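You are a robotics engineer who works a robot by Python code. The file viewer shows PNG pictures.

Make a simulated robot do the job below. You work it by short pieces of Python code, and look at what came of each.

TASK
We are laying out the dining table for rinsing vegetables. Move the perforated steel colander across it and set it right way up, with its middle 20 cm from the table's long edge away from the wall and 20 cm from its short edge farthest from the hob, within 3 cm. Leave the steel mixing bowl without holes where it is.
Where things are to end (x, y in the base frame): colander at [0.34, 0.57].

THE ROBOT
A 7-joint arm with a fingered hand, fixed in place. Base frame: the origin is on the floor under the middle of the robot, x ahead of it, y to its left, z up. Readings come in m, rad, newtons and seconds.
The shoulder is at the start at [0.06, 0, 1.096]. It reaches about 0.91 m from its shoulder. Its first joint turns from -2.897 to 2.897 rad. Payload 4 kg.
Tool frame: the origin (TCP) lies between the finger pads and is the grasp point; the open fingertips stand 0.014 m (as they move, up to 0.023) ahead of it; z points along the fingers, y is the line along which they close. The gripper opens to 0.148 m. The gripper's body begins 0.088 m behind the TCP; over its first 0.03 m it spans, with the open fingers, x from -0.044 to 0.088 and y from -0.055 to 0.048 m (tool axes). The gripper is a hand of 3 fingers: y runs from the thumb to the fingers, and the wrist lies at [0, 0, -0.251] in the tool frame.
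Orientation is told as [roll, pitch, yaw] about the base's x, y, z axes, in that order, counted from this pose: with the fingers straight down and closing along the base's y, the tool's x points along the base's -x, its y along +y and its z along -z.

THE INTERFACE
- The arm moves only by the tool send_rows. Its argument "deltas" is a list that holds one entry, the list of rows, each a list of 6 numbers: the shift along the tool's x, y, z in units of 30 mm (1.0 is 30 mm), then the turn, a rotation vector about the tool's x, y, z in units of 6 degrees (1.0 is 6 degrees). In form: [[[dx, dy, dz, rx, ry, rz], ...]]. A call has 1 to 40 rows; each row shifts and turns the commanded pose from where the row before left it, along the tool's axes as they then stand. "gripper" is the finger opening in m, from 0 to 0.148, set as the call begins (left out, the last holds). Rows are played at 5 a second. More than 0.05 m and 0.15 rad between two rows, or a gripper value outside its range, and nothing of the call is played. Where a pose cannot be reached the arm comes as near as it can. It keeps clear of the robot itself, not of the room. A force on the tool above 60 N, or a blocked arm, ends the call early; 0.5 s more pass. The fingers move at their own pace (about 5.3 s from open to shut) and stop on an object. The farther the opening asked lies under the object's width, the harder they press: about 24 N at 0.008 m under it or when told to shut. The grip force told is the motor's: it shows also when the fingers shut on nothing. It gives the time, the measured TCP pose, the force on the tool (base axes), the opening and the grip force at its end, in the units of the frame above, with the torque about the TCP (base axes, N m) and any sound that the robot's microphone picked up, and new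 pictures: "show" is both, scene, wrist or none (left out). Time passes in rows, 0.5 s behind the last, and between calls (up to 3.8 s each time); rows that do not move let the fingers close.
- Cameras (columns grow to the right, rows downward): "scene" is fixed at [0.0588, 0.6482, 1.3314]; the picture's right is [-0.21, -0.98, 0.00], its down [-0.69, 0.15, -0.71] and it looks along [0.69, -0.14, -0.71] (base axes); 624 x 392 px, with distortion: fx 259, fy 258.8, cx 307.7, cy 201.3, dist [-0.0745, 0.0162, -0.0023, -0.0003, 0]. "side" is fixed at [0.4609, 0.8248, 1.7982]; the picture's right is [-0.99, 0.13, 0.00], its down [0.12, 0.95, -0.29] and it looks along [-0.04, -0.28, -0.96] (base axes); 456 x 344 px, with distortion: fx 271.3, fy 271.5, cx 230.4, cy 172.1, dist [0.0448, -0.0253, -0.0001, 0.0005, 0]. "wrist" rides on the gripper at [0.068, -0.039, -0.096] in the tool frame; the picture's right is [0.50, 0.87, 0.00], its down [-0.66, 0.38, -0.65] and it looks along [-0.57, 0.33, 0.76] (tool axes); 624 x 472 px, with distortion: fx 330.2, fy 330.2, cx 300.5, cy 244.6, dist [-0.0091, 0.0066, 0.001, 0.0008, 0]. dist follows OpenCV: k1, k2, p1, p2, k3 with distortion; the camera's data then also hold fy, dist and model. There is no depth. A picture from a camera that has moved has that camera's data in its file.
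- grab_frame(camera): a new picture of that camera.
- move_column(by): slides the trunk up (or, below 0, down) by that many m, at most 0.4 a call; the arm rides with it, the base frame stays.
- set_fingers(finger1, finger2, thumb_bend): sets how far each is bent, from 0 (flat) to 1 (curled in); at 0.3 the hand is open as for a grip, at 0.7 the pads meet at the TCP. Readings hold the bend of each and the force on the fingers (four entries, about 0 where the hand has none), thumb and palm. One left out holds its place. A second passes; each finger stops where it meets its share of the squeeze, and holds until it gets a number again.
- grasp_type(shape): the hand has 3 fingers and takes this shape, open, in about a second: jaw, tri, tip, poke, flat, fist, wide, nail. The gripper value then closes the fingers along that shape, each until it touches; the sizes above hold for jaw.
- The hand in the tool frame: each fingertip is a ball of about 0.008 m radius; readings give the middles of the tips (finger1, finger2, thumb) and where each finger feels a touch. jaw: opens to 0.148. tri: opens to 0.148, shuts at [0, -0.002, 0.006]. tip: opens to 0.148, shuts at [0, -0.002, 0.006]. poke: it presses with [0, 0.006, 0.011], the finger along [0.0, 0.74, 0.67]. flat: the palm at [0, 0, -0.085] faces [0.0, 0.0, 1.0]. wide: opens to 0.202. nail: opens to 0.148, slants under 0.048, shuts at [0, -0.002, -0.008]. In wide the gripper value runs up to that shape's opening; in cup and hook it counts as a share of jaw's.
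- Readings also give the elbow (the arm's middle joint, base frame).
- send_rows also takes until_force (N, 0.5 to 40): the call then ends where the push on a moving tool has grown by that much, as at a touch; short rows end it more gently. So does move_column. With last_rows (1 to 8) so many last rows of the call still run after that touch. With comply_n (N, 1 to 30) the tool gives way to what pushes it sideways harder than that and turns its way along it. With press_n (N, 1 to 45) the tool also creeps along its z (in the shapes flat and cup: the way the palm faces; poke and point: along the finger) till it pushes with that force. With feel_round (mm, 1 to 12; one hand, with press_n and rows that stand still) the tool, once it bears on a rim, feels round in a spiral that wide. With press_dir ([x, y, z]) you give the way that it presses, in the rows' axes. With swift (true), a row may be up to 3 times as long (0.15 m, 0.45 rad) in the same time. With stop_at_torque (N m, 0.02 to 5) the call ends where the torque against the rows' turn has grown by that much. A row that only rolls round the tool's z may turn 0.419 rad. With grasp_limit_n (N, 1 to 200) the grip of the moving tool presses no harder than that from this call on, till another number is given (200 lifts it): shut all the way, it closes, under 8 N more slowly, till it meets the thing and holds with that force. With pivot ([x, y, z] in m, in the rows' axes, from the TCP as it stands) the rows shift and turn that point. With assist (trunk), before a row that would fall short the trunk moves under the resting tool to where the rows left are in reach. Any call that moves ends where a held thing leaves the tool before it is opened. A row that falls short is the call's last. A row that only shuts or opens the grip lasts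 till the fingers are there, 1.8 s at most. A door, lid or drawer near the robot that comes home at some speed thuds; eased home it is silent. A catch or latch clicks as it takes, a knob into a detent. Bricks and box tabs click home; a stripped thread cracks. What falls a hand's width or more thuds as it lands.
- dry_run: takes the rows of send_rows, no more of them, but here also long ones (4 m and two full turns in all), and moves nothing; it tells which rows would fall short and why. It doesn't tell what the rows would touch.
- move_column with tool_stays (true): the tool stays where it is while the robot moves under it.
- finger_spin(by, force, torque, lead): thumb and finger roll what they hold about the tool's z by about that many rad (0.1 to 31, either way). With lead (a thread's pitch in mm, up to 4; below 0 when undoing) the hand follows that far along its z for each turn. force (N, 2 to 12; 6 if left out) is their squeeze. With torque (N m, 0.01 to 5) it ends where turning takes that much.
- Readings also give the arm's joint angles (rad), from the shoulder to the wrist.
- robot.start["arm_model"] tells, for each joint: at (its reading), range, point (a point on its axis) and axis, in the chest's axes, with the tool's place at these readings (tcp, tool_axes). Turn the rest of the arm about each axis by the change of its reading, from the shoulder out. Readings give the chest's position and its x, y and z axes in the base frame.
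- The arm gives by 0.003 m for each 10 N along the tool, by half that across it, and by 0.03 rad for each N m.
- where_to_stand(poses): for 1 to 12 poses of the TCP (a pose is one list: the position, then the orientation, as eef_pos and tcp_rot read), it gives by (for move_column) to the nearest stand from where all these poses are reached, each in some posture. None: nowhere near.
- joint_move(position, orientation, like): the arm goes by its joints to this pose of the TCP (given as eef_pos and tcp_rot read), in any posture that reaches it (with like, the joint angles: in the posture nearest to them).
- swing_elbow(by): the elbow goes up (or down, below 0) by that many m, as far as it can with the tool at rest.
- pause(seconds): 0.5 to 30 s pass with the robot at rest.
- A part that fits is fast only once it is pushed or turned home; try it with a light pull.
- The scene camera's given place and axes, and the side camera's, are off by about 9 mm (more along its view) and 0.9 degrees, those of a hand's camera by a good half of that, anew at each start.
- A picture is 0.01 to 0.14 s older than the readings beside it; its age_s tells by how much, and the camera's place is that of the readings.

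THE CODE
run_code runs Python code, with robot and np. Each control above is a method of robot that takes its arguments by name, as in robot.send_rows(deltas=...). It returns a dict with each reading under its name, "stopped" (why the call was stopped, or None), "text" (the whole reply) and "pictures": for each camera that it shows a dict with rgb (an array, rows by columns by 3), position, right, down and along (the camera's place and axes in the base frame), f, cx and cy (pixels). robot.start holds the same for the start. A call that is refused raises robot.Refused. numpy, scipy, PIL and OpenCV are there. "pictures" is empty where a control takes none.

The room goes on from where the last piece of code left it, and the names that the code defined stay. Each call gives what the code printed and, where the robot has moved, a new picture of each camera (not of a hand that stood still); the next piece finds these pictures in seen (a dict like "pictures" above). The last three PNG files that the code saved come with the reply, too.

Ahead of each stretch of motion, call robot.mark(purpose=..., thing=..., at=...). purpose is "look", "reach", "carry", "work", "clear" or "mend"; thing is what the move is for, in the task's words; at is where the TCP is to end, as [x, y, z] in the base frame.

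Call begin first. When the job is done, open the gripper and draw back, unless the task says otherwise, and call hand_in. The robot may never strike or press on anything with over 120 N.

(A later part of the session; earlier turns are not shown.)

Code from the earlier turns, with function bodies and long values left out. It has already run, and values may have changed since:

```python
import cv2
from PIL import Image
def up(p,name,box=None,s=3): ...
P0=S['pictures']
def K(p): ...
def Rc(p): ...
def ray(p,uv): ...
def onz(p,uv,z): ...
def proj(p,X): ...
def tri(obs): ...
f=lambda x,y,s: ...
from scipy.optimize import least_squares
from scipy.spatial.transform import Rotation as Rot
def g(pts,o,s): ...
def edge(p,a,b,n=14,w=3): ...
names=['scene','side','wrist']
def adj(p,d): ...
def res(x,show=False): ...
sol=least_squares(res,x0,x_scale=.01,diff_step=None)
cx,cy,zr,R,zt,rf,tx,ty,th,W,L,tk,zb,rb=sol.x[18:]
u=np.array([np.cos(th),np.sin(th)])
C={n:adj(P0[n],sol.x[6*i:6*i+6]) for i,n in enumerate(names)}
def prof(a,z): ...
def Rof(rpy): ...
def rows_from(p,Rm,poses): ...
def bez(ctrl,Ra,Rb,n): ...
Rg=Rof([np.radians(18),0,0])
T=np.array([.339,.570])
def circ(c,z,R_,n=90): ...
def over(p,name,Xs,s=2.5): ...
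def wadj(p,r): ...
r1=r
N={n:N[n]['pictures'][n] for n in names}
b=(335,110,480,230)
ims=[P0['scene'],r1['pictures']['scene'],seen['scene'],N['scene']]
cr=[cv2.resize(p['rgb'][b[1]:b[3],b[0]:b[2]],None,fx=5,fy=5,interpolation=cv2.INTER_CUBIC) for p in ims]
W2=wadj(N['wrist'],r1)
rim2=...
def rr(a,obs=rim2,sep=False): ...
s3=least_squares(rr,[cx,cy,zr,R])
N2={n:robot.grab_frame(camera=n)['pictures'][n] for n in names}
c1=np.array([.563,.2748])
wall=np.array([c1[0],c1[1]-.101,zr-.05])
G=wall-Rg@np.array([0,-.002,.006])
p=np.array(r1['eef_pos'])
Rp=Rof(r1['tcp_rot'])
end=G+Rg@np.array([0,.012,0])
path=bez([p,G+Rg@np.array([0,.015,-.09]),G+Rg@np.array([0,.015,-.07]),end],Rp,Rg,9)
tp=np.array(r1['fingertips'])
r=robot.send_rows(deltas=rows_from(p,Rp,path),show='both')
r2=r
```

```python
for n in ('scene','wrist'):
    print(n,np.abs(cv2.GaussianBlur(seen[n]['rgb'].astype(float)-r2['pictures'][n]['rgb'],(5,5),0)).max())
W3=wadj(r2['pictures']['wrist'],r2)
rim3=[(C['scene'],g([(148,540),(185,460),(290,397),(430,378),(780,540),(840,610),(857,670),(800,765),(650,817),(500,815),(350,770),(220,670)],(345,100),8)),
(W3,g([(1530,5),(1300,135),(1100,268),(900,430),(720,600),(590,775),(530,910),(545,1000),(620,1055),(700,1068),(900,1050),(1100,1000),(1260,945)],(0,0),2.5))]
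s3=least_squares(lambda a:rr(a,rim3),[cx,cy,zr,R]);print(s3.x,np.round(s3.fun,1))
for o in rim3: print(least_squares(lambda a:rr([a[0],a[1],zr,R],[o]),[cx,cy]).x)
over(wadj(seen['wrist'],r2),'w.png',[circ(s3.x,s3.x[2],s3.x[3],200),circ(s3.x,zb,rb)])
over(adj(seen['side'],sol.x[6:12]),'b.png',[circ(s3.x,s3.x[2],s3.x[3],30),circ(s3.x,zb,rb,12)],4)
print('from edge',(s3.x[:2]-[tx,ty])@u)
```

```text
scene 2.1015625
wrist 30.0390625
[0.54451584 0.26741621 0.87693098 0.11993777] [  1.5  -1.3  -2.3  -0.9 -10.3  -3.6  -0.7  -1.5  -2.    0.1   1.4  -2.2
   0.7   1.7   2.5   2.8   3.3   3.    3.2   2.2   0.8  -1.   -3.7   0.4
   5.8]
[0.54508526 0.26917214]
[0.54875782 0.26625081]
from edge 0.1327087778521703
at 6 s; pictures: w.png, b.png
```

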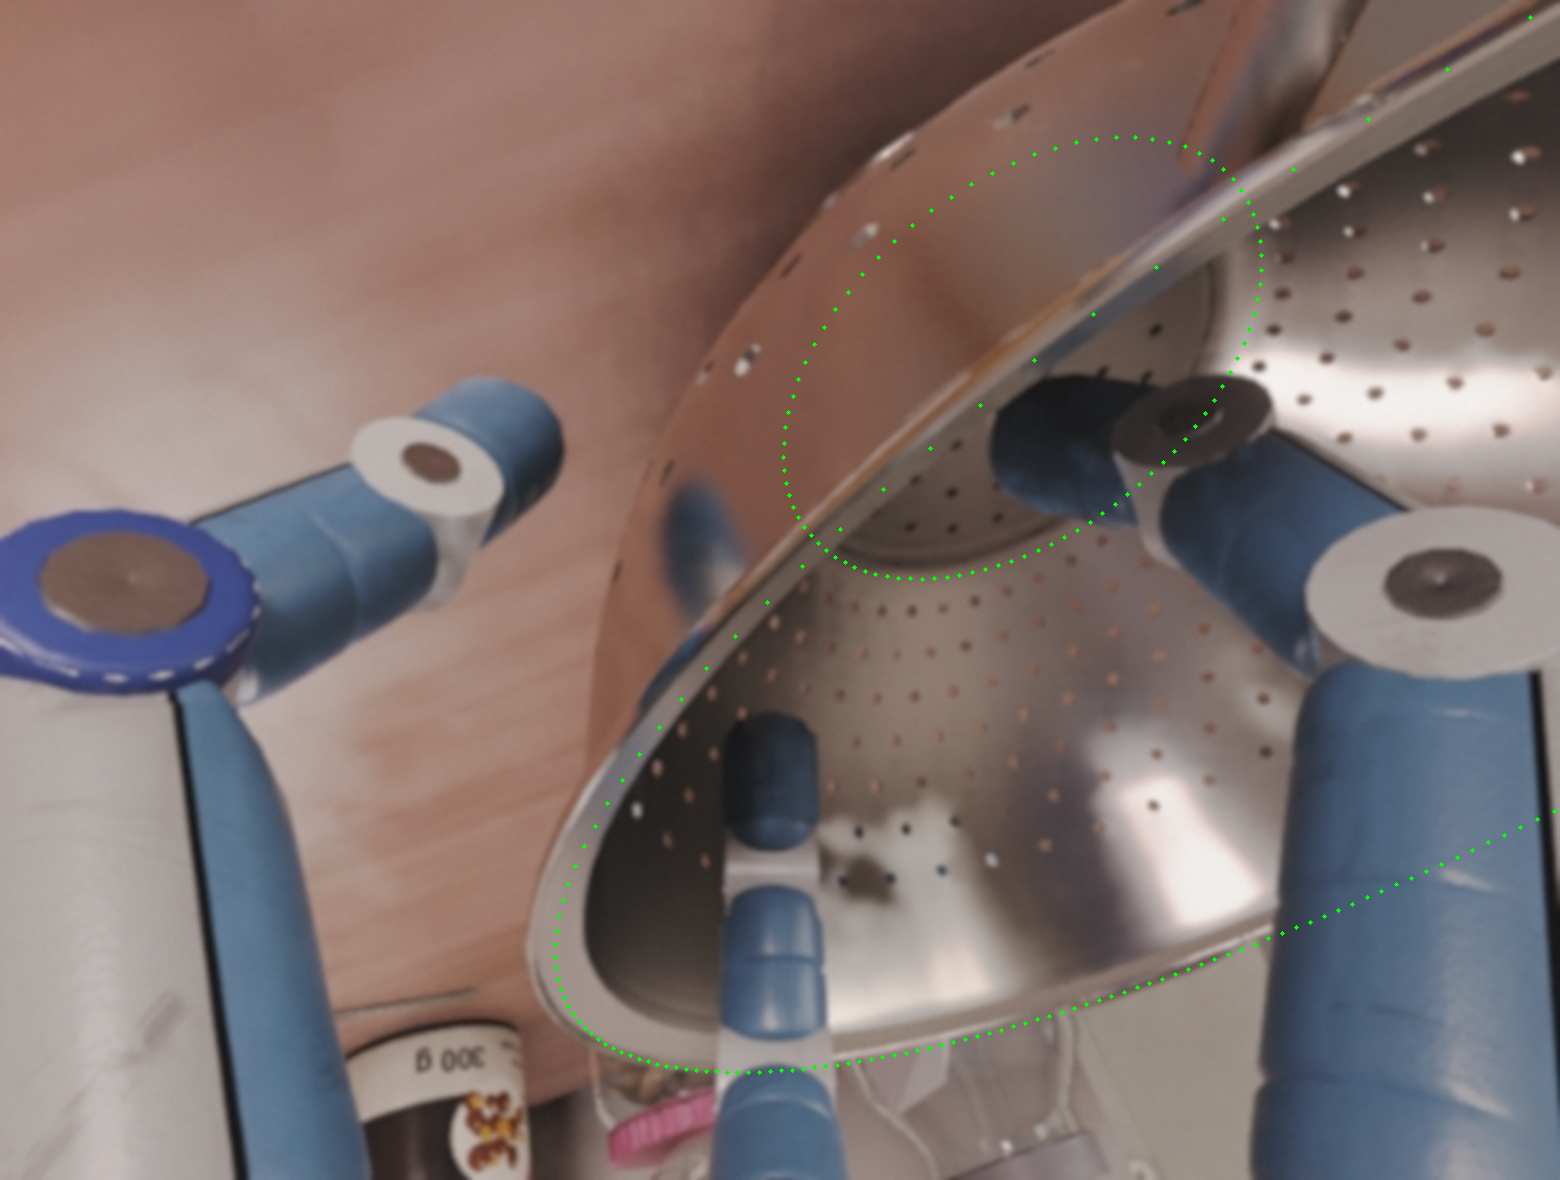

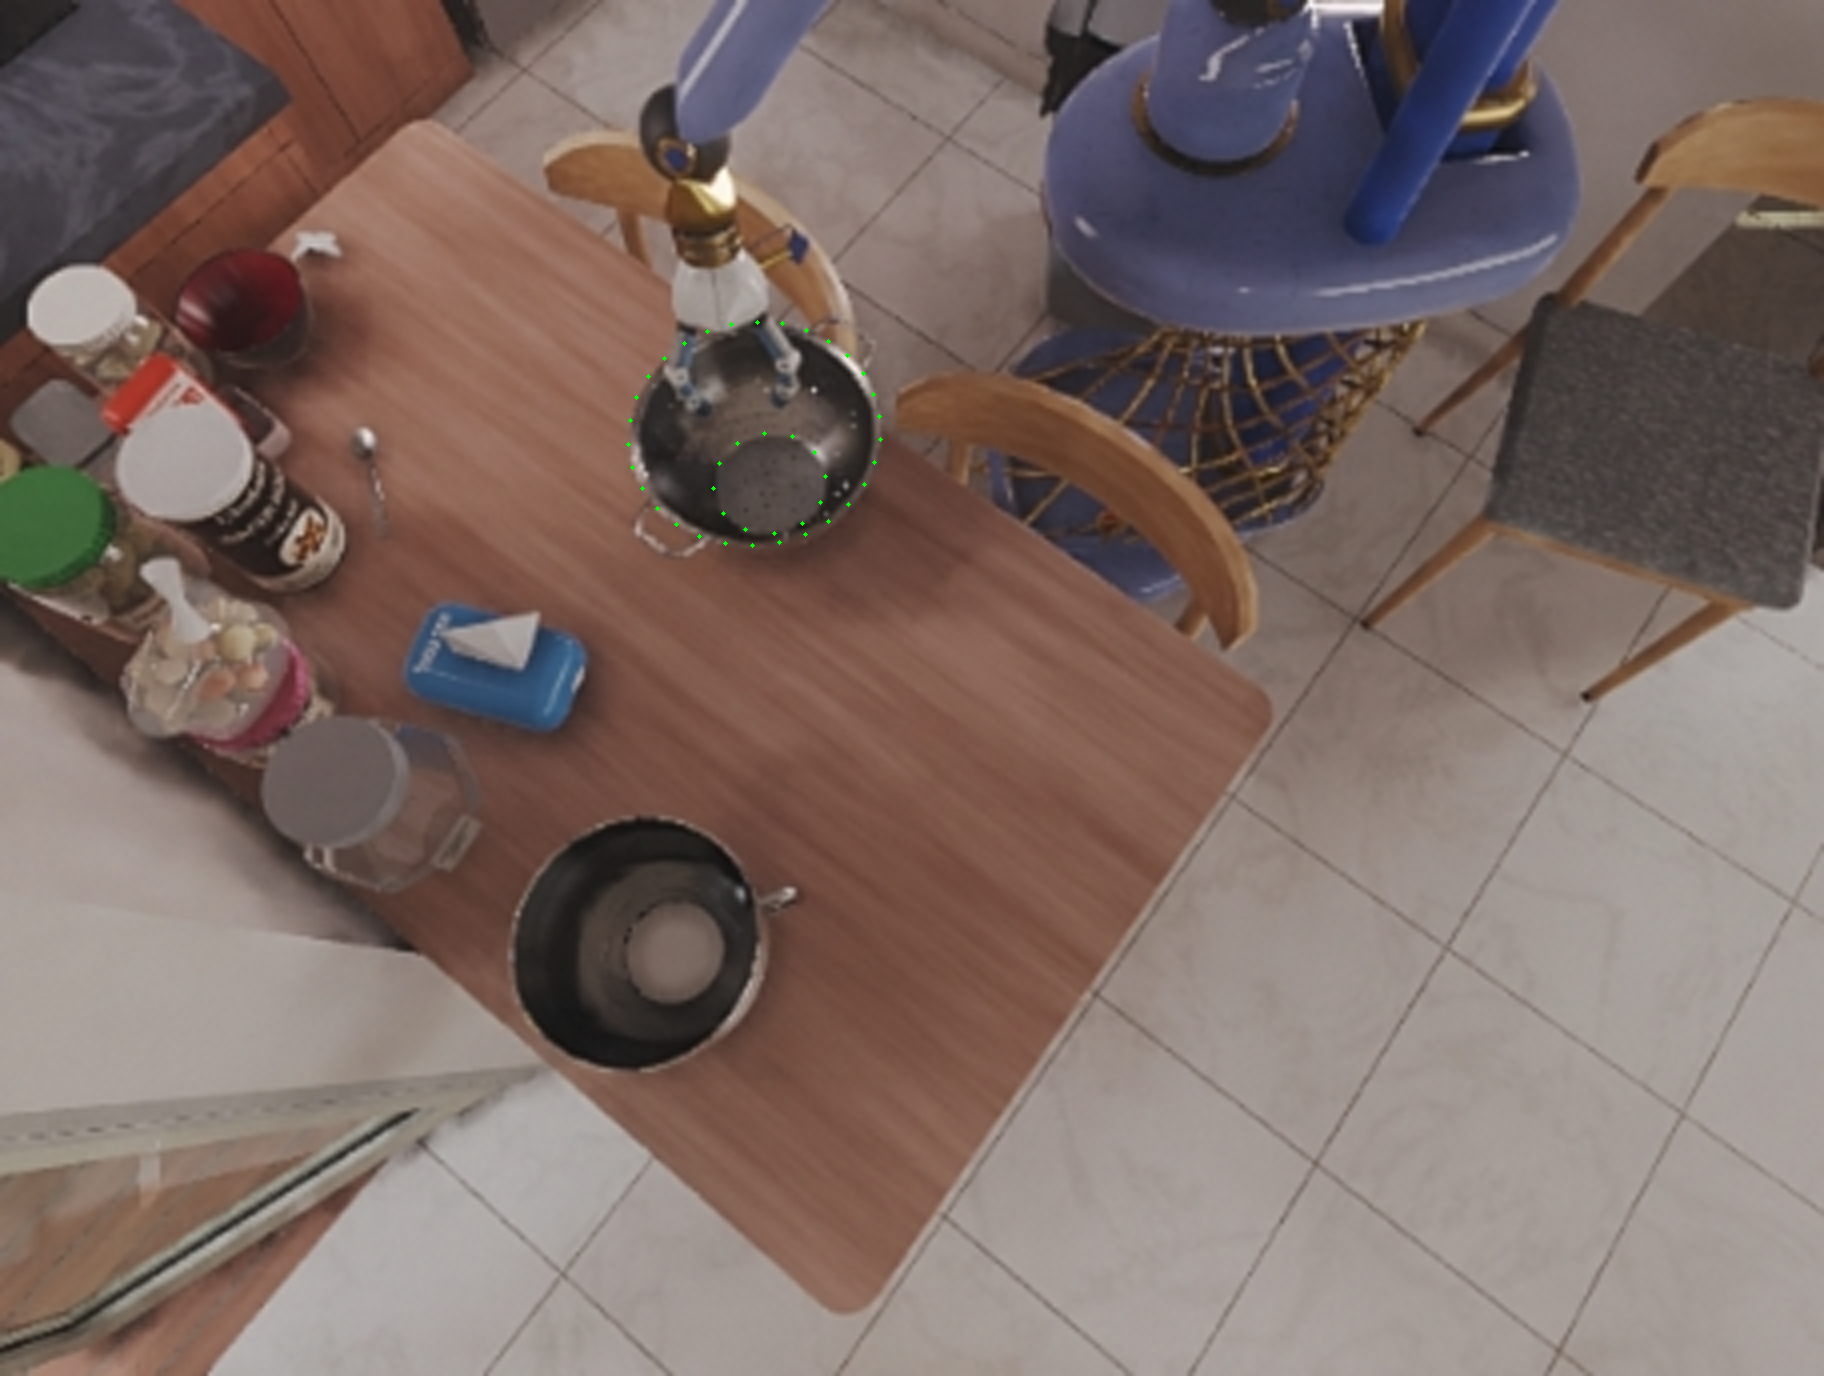

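```python
c2=np.array([.546,.267])
G=np.array([c2[0],c2[1]-.101,zr-.05])-Rg@np.array([0,-.002,.006])
p=np.array(r2['eef_pos']);Rp=Rof(r2['tcp_rot'])
path=bez([p,G],Rp,Rg,6)+[(G,Rg)]*9
robot.mark(purpose='reach',thing='colander',at=[float(v) for v in G])
r=robot.send_rows(deltas=rows_from(p,Rp,path),gripper=0.0,show='both')
print(r['text']); r3=r
over(wadj(r['pictures']['wrist'],r),'w.png',[circ(c2,zr,R,200),circ(c2,zb,rb)])
up(r['pictures']['scene'],'a.png',(345,100,505,230),8)
```

```text
clock: 9.2
eef_pos: [0.5449, 0.1654, 0.832]
tcp_rot: [0.319, 0.004, -0.001]
wrist_force: [0.6, 0.4, -1.0]
mean force: [-0.02, 0.09, 0.04]
moment: [0.09, -0.02, 0.0]
grip_width: 0.0028
grip_force: 24.5
shape: jaw
bend: [0.71, 0.71, 0.69]
finger forces: [0.0, 0.1, 0.0, 0.1, 21.8, 0.0]
fingertips: [[0.0048, 0.0044, 0.0055], [-0.0045, 0.0041, 0.0049], [-0.0002, -0.0091, 0.0053]]
touch: [-, -, [0.0006, -0.0048, 0.0048]]
joint angles: [-0.215, 0.801, -0.051, 1.684, 0.574, 0.684, -1.845]
elbow: [0.3209, 0.0556, 1.3048]
joints allow a turn about the tool's z of: [5.236, -2.269]
trunk travel left (down, up): [-0.531, 0.059]
chest position: [0.0, 0.0001, 1.0951]
chest axes: [[1.0, 0.0, -0.0001], [0.0, 1.0, -0.0001], [0.0001, 0.0001, 1.0]]
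at 9 s; pictures: scene, wrist, side, w.png, a.png
```

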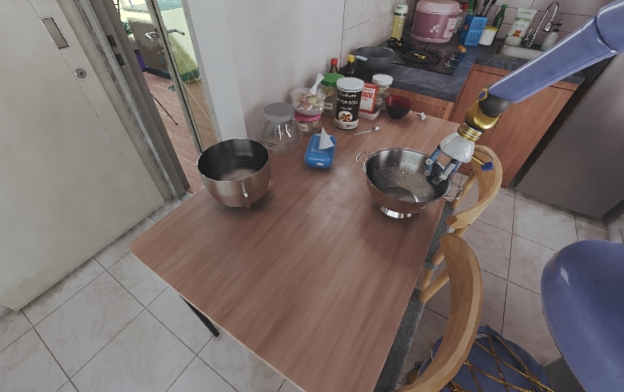

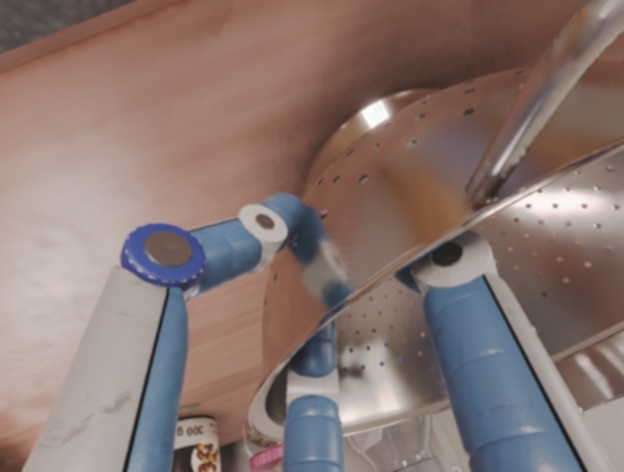

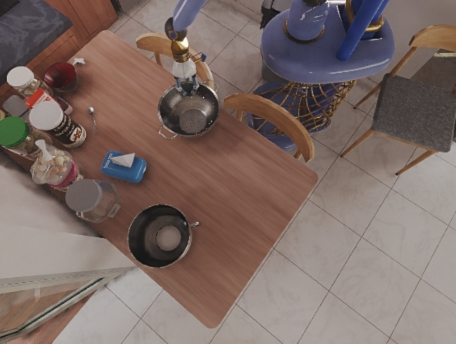

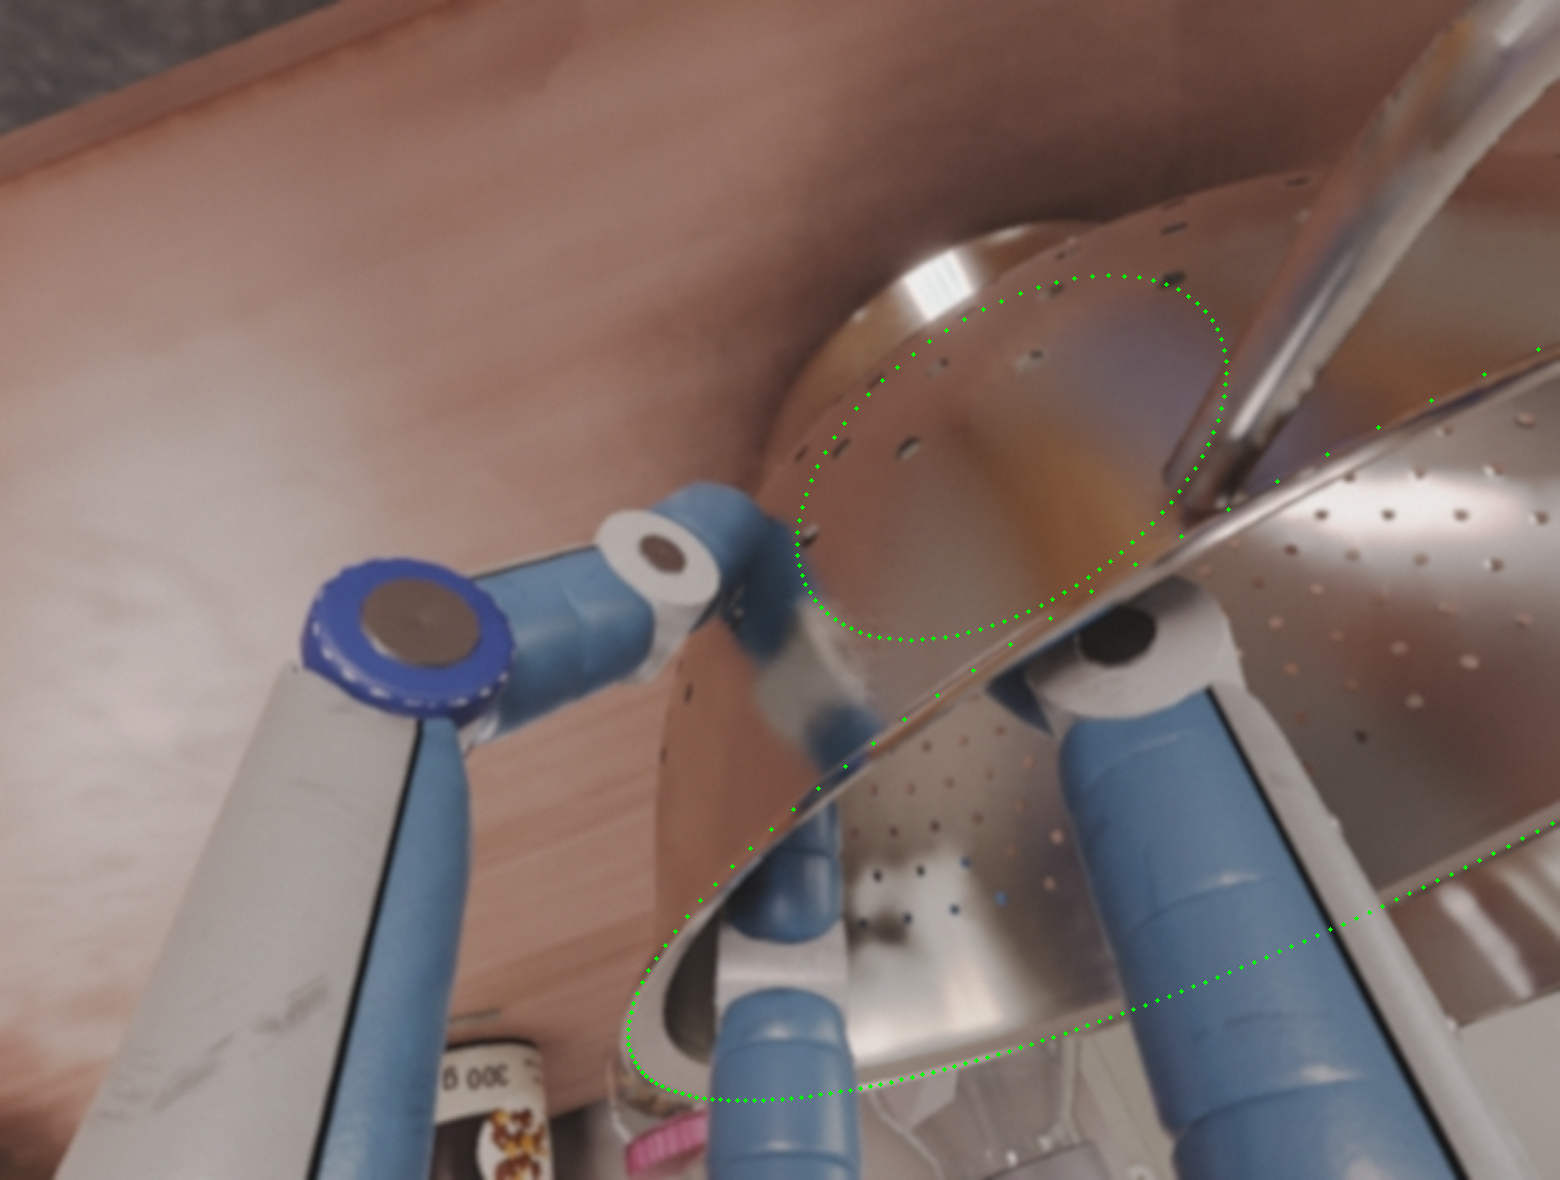

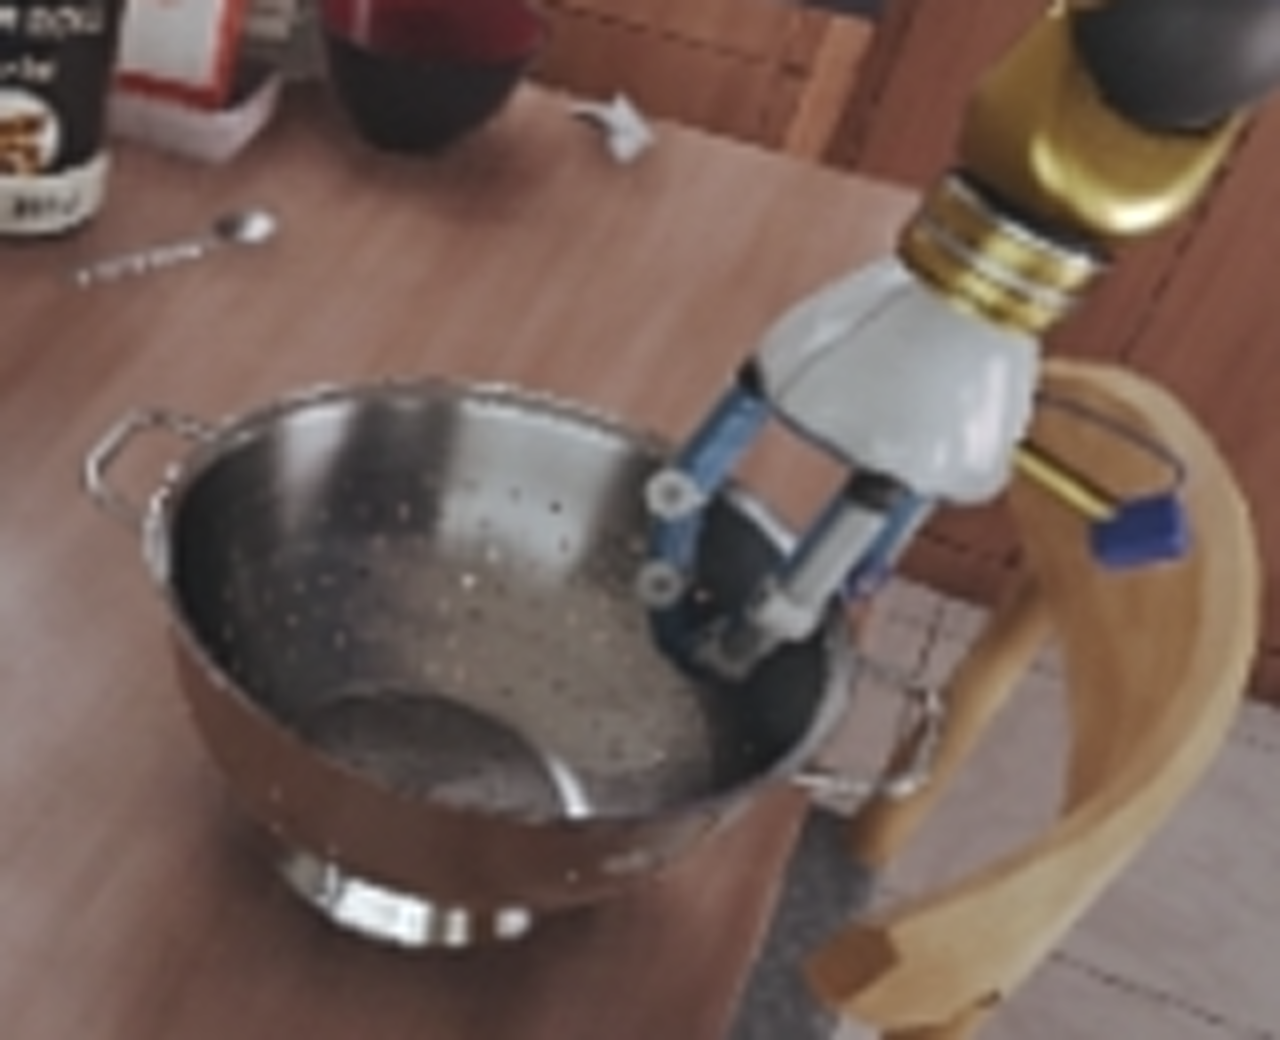

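```python
Gt=G+np.r_[T-c2,0]
robot.mark(purpose='carry',thing='colander',at=[float(v) for v in Gt])
L1=G+np.array([0,0.004,.045])
path=bez([G,G+[0,0,.03],L1],Rg,Rg,7)
r=robot.send_rows(deltas=rows_from(G,Rg,path),show='both')
print(r['text']); r4=r
dl=np.array(r['eef_pos'])-r3['eef_pos']
over(wadj(r['pictures']['wrist'],r),'w.png',[circ(c2,zr,R,200)+dl,circ(c2,zb,rb)+dl])
up(r['pictures']['scene'],'a.png',(345,100,505,230),8)
```

```text
clock: 11.1
eef_pos: [0.5452, 0.1701, 0.8765]
tcp_rot: [0.314, 0.001, -0.001]
wrist_force: [-0.4, -0.6, -2.9]
moment: [-0.33, -0.02, -0.01]
grip_width: 0.0026
grip_force: 23.7
shape: jaw
bend: [0.71, 0.71, 0.69]
finger forces: [3.4, 2.7, 0.0, 0.0, 24.0, 0.0]
fingertips: [[0.0055, 0.0031, 0.0051], [-0.004, 0.0042, 0.0056], [0.0004, -0.0092, 0.0059]]
touch: [[0.0365, 0.0117, -0.0388], [-0.0372, 0.0124, -0.0382], [-0.0005, -0.0048, 0.0057]]
joint angles: [-0.241, 0.71, -0.073, 1.686, 0.531, 0.759, -1.775]
elbow: [0.3022, 0.0561, 1.3281]
joints allow a turn about the tool's z of: [5.236, -2.443]
trunk travel left (down, up): [-0.531, 0.059]
chest position: [0.0001, 0.0001, 1.0951]
chest axes: [[1.0, 0.0, -0.0002], [0.0, 1.0, -0.0001], [0.0002, 0.0001, 1.0]]
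at 11 s; pictures: scene, wrist, side, w.png, a.png
```

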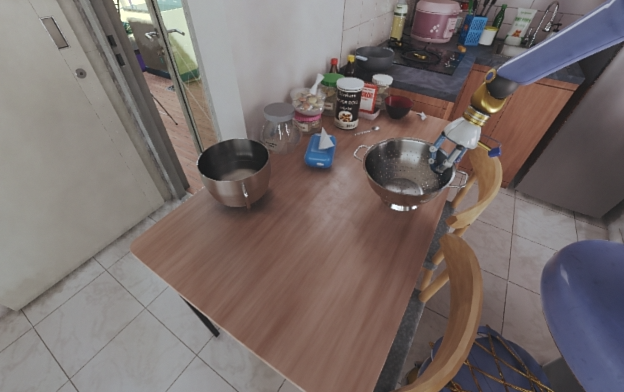

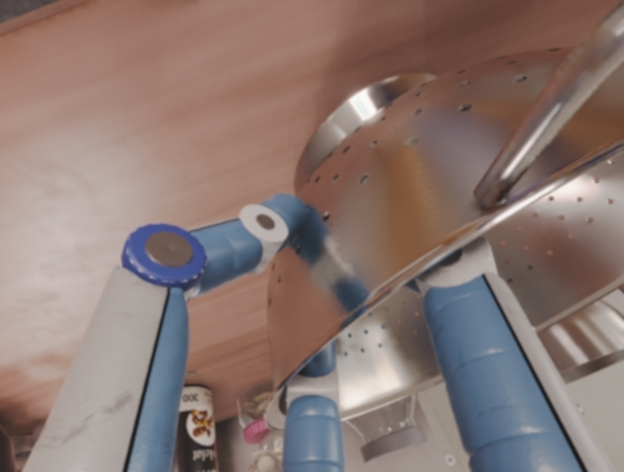

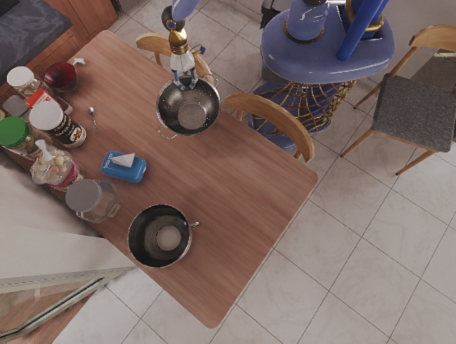

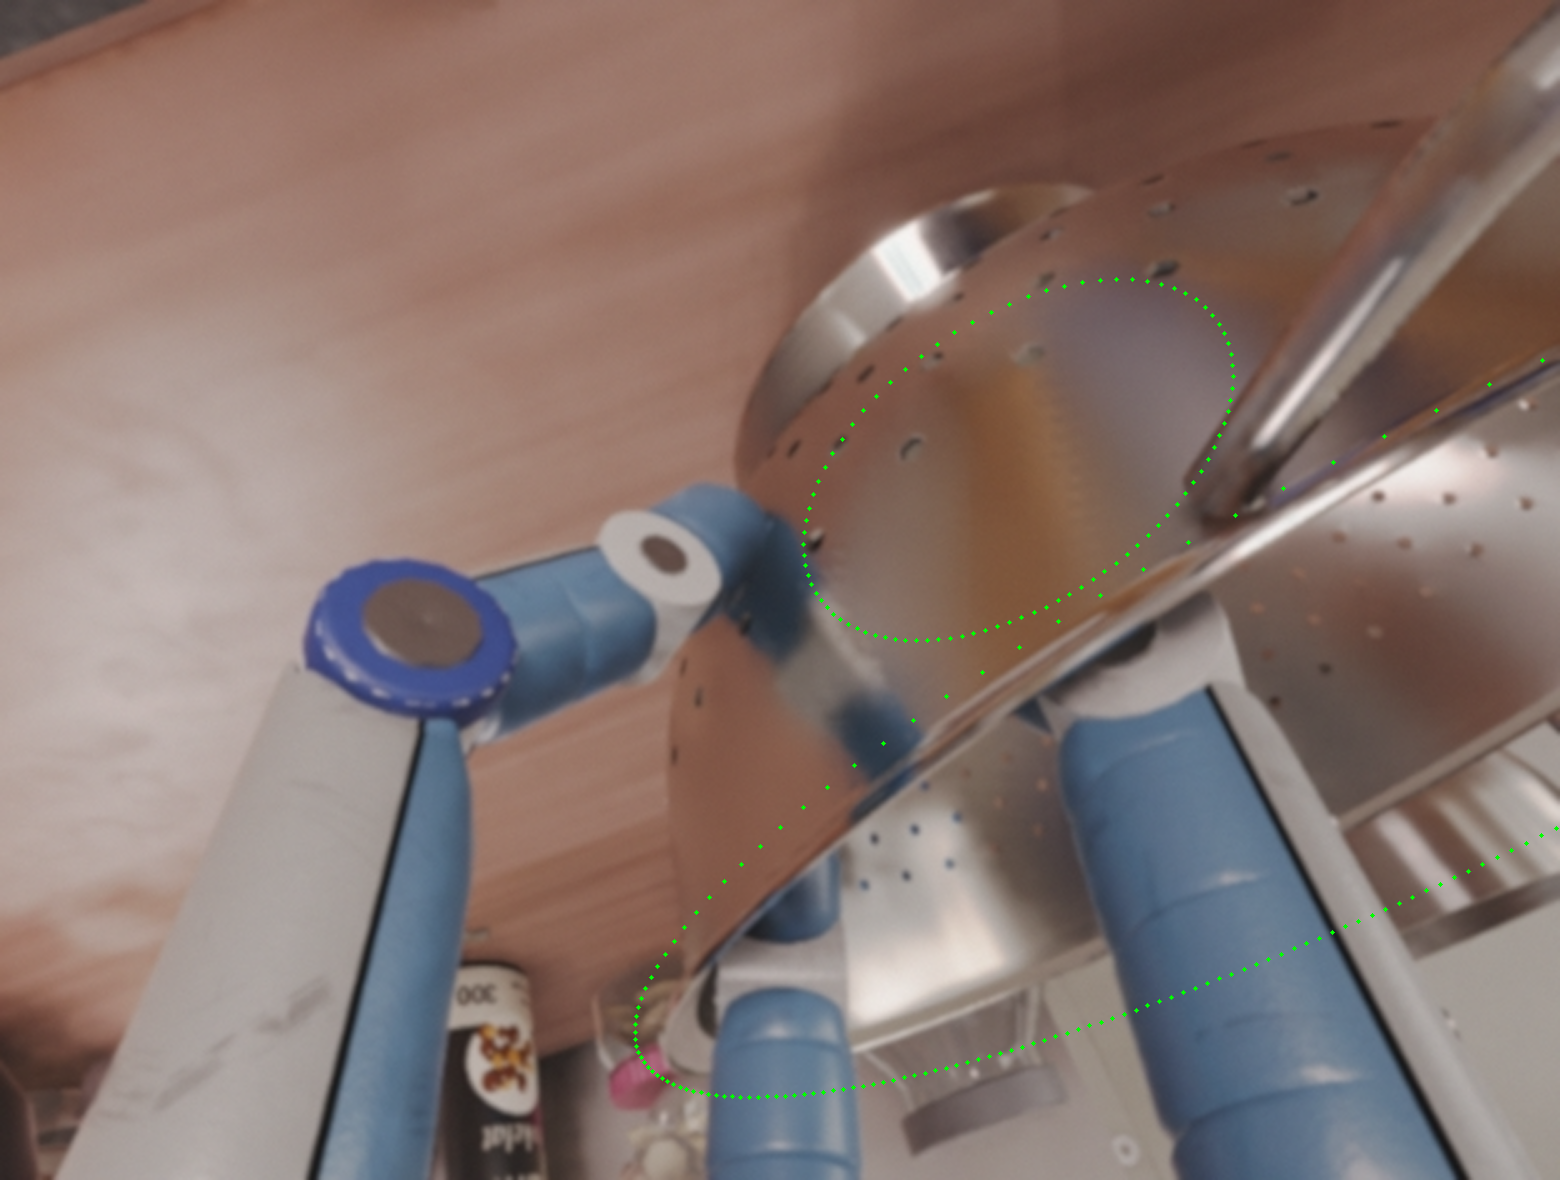

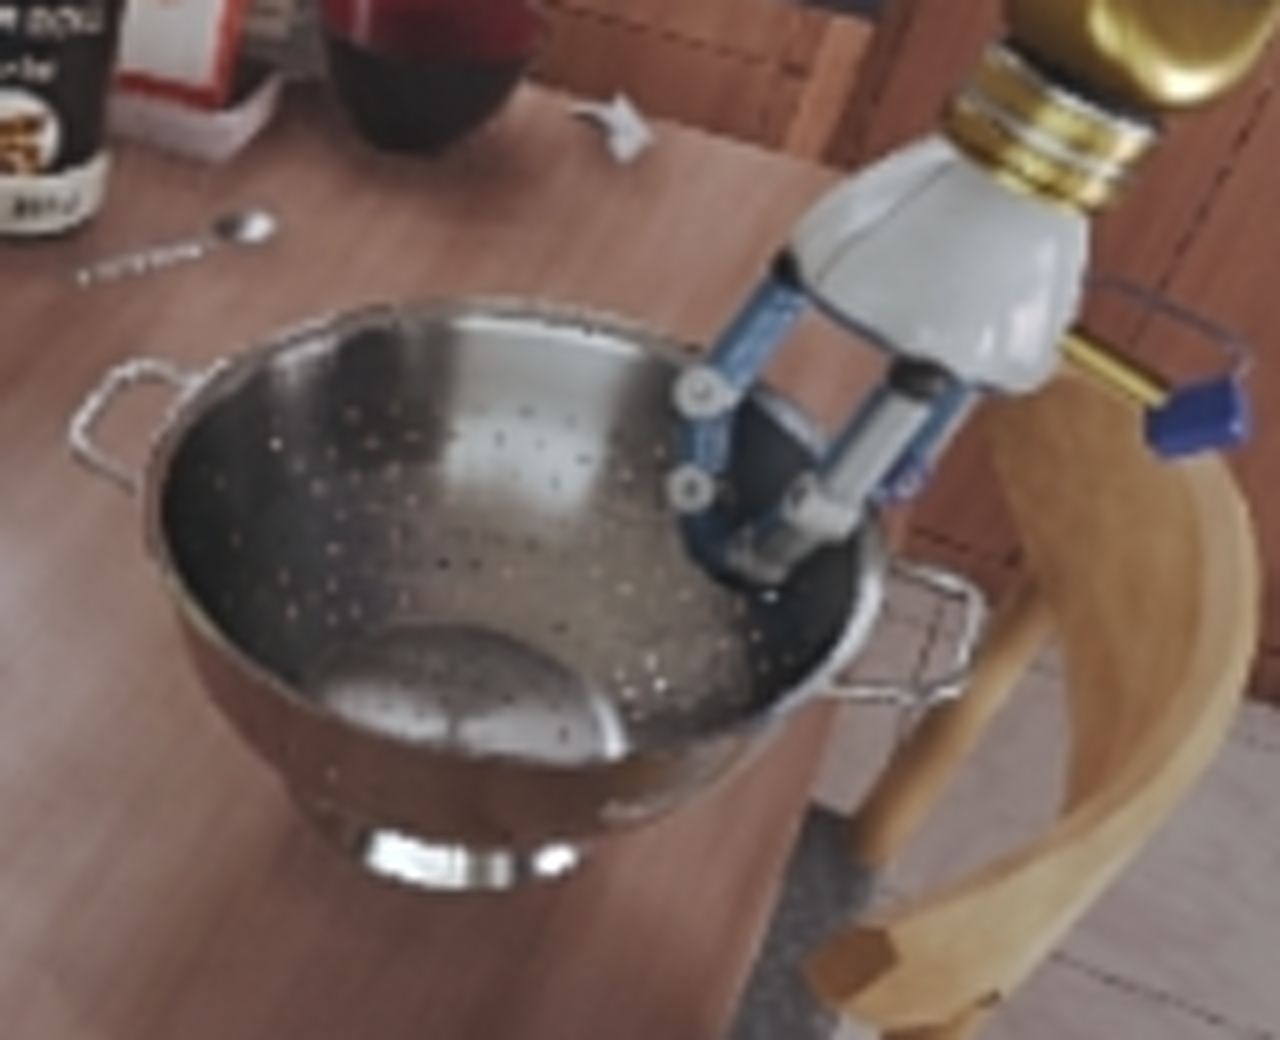

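```python
W4=wadj(r4['pictures']['wrist'],r4)
obs=[(C['scene'],g([(140,510),(180,410),(290,330),(450,297),(600,318),(868,520),(887,585),(830,685),(700,750),(560,770),(400,748),(270,685),(180,600)],(345,100),8),1),
(W4,g([(880,1047),(980,1012),(1090,965),(1360,822),(1550,722),(665,1050)],(0,0),2.5),.3)]
piv=np.array(r4['eef_pos'])+Rof(r4['tcp_rot'])@[0,-.003,.006]
piv0=np.array(r3['eef_pos'])+Rof(r3['tcp_rot'])@[0,-.003,.006]
def model(a,X): return (X-piv0)@Rot.from_rotvec(a[:3]).as_matrix().T+piv+a[3:6]
def rs(a):
    Rm=Rot.from_rotvec(a[:3]).as_matrix();c=model(a,np.r_[c2,zr]);n=Rm[:,2];out=[]
    for p,uv,w in obs:
        Q=model(a,circ(c2,zr,R,3000));Q=Q[(Q-p['position'])@p['along']>.03];q=proj(p,Q)
        out+=[w*np.min(np.linalg.norm(q-k,axis=1)) for k in uv]
    return np.r_[out,a[3:6]/.002]
s4=least_squares(rs,[-.1,0,0,0,0,0],x_scale=[.01]*3+[.001]*3,diff_step=1e-3)
print(np.degrees(s4.x[:3]),s4.x[3:],np.round(s4.fun,1))
print('foot centre',model(s4.x,np.r_[c2,zt]))
over(W4,'w.png',[model(s4.x,circ(c2,zr,R,200)),model(s4.x,circ(c2,zt,rf))])
```

```text
[-5.51262477 -1.34912389  0.99704497] [-9.58414431e-05 -3.32435719e-04 -1.28864217e-03] [ 0.6  0.9  0.7  0.1  0.5  1.1  0.3  0.1  0.3  0.3  0.8  0.4  0.2  0.1
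  0.2  0.2  0.3  1.1  1.2 -0.  -0.2 -0.6]
foot centre [0.54641105 0.26356869 0.78297532]
at 11 s; pictures: w.png
```

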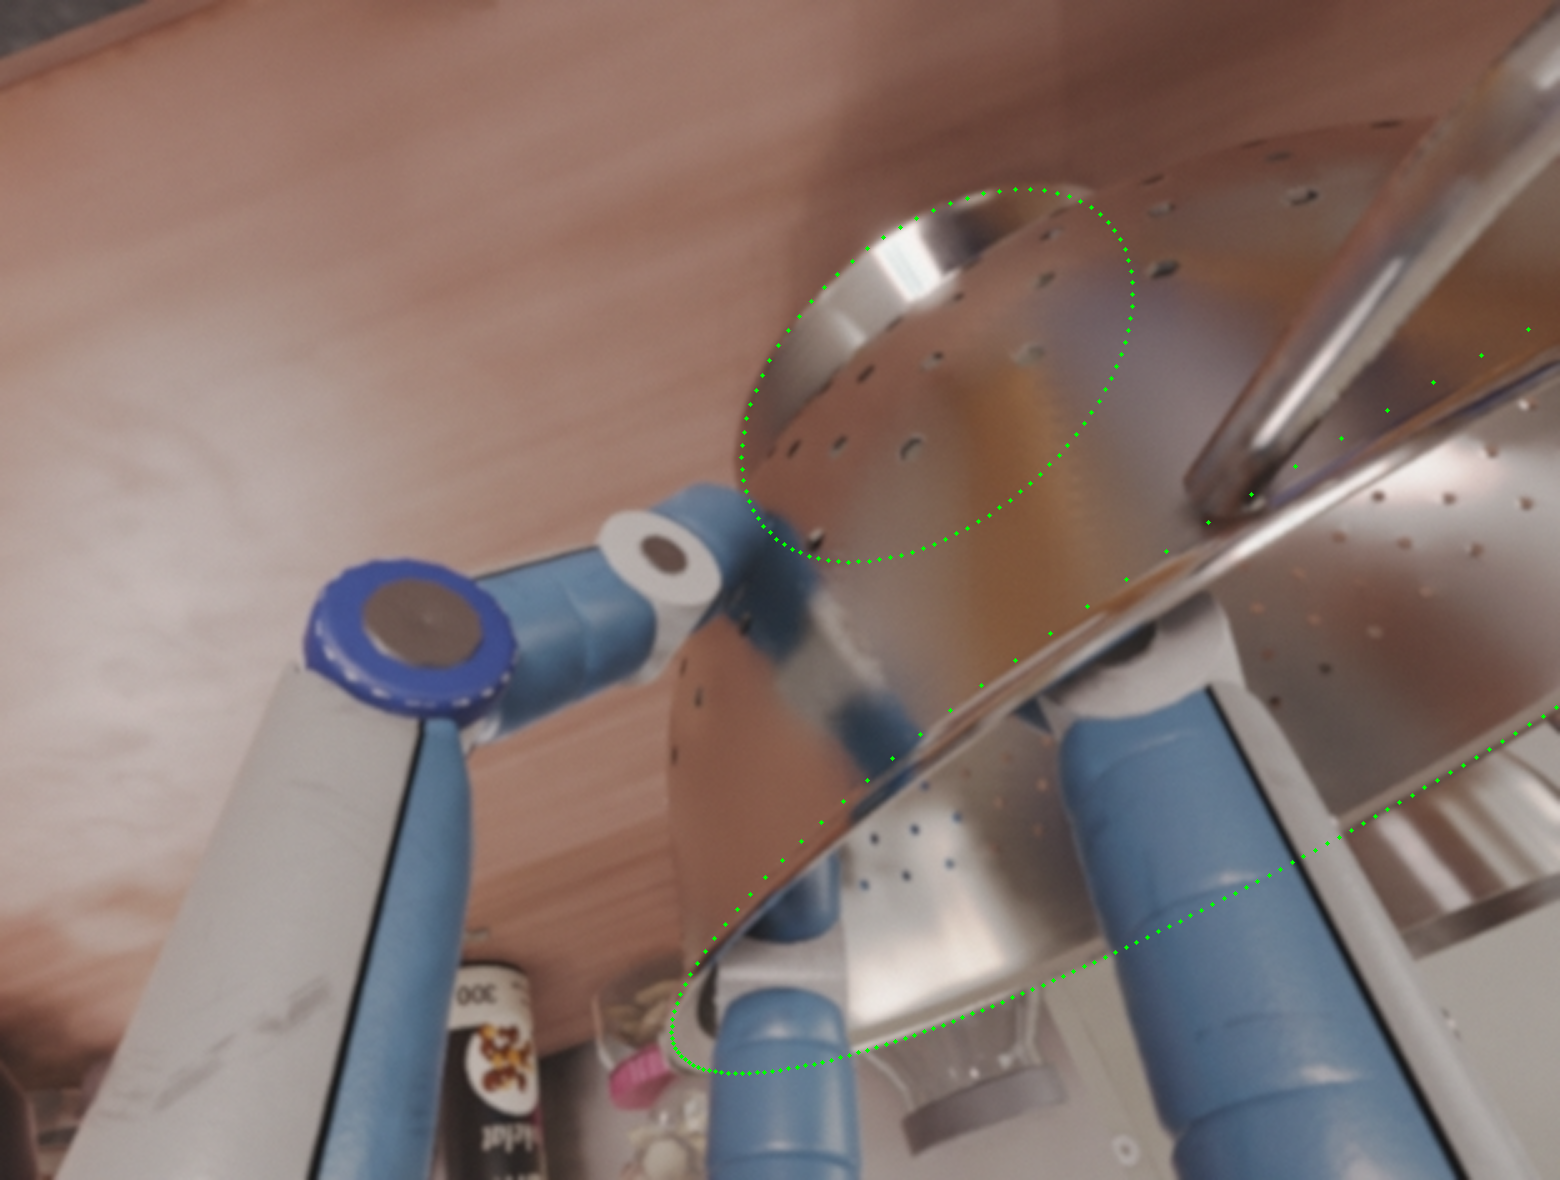

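```python
p=np.array(r4['eef_pos']);Rp=Rof(r4['tcp_rot'])
Rl=Rof([np.radians(23.3),0,0])
ft=Rp.T@(model(s4.x,np.r_[c2,zt])-p)
Gt=np.r_[T,zt]-Rl@ft
print(Gt)
robot.mark(purpose='carry',thing='colander',at=[float(v) for v in Gt])
A=Gt+[0,0,.013]
path=bez([p,p+(Gt-p)*[.2,.2,0]+[0,0,.02],Gt+[0,0,.085],A],Rp,Rl,18)
r=robot.send_rows(deltas=rows_from(p,Rp,path),show='both')
print(r['text']); r5=r
def held(r,X): return (model(s4.x,X)-p4)@Rp4@Rof(r['tcp_rot']).T+r['eef_pos']
p4,Rp4=p,Rp
over(wadj(r['pictures']['wrist'],r),'w.png',[held(r,circ(c2,zr,R,200)),held(r,circ(c2,zt,rf))],2)
over(adj(r['pictures']['scene'],sol.x[:6]),'a.png',[held(r,circ(c2,zr,R,60)),circ(T,zt,rf,30)])
```

```text
[0.3377889  0.46827748 0.83370668]
clock: 15.7
eef_pos: [0.3369, 0.4682, 0.848]
tcp_rot: [0.408, 0.005, -0.002]
wrist_force: [-0.2, -0.5, -3.3]
moment: [-0.34, -0.02, -0.03]
grip_width: 0.0027
grip_force: 24.1
shape: jaw
bend: [0.71, 0.71, 0.69]
finger forces: [3.7, 2.9, 0.0, 0.1, 24.3, 0.0]
fingertips: [[0.0049, 0.0032, 0.0035], [-0.0039, 0.0028, 0.0039], [0.0002, -0.0104, 0.0052]]
touch: [[0.036, 0.0118, -0.0393], [-0.0372, 0.013, -0.0393], [-0.0004, -0.0045, 0.0056]]
joint angles: [-0.901, 0.721, 0.03, 1.826, 0.721, 0.351, -1.3]
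elbow: [0.2134, 0.1931, 1.326]
joints allow a turn about the tool's z of: [4.712, -3.316]
trunk travel left (down, up): [-0.531, 0.059]
chest position: [-0.0, 0.0006, 1.0956]
chest axes: [[1.0, 0.0, -0.0001], [0.0, 1.0, -0.0004], [0.0001, 0.0004, 1.0]]
at 16 s; pictures: scene, wrist, side, w.png, a.png
```

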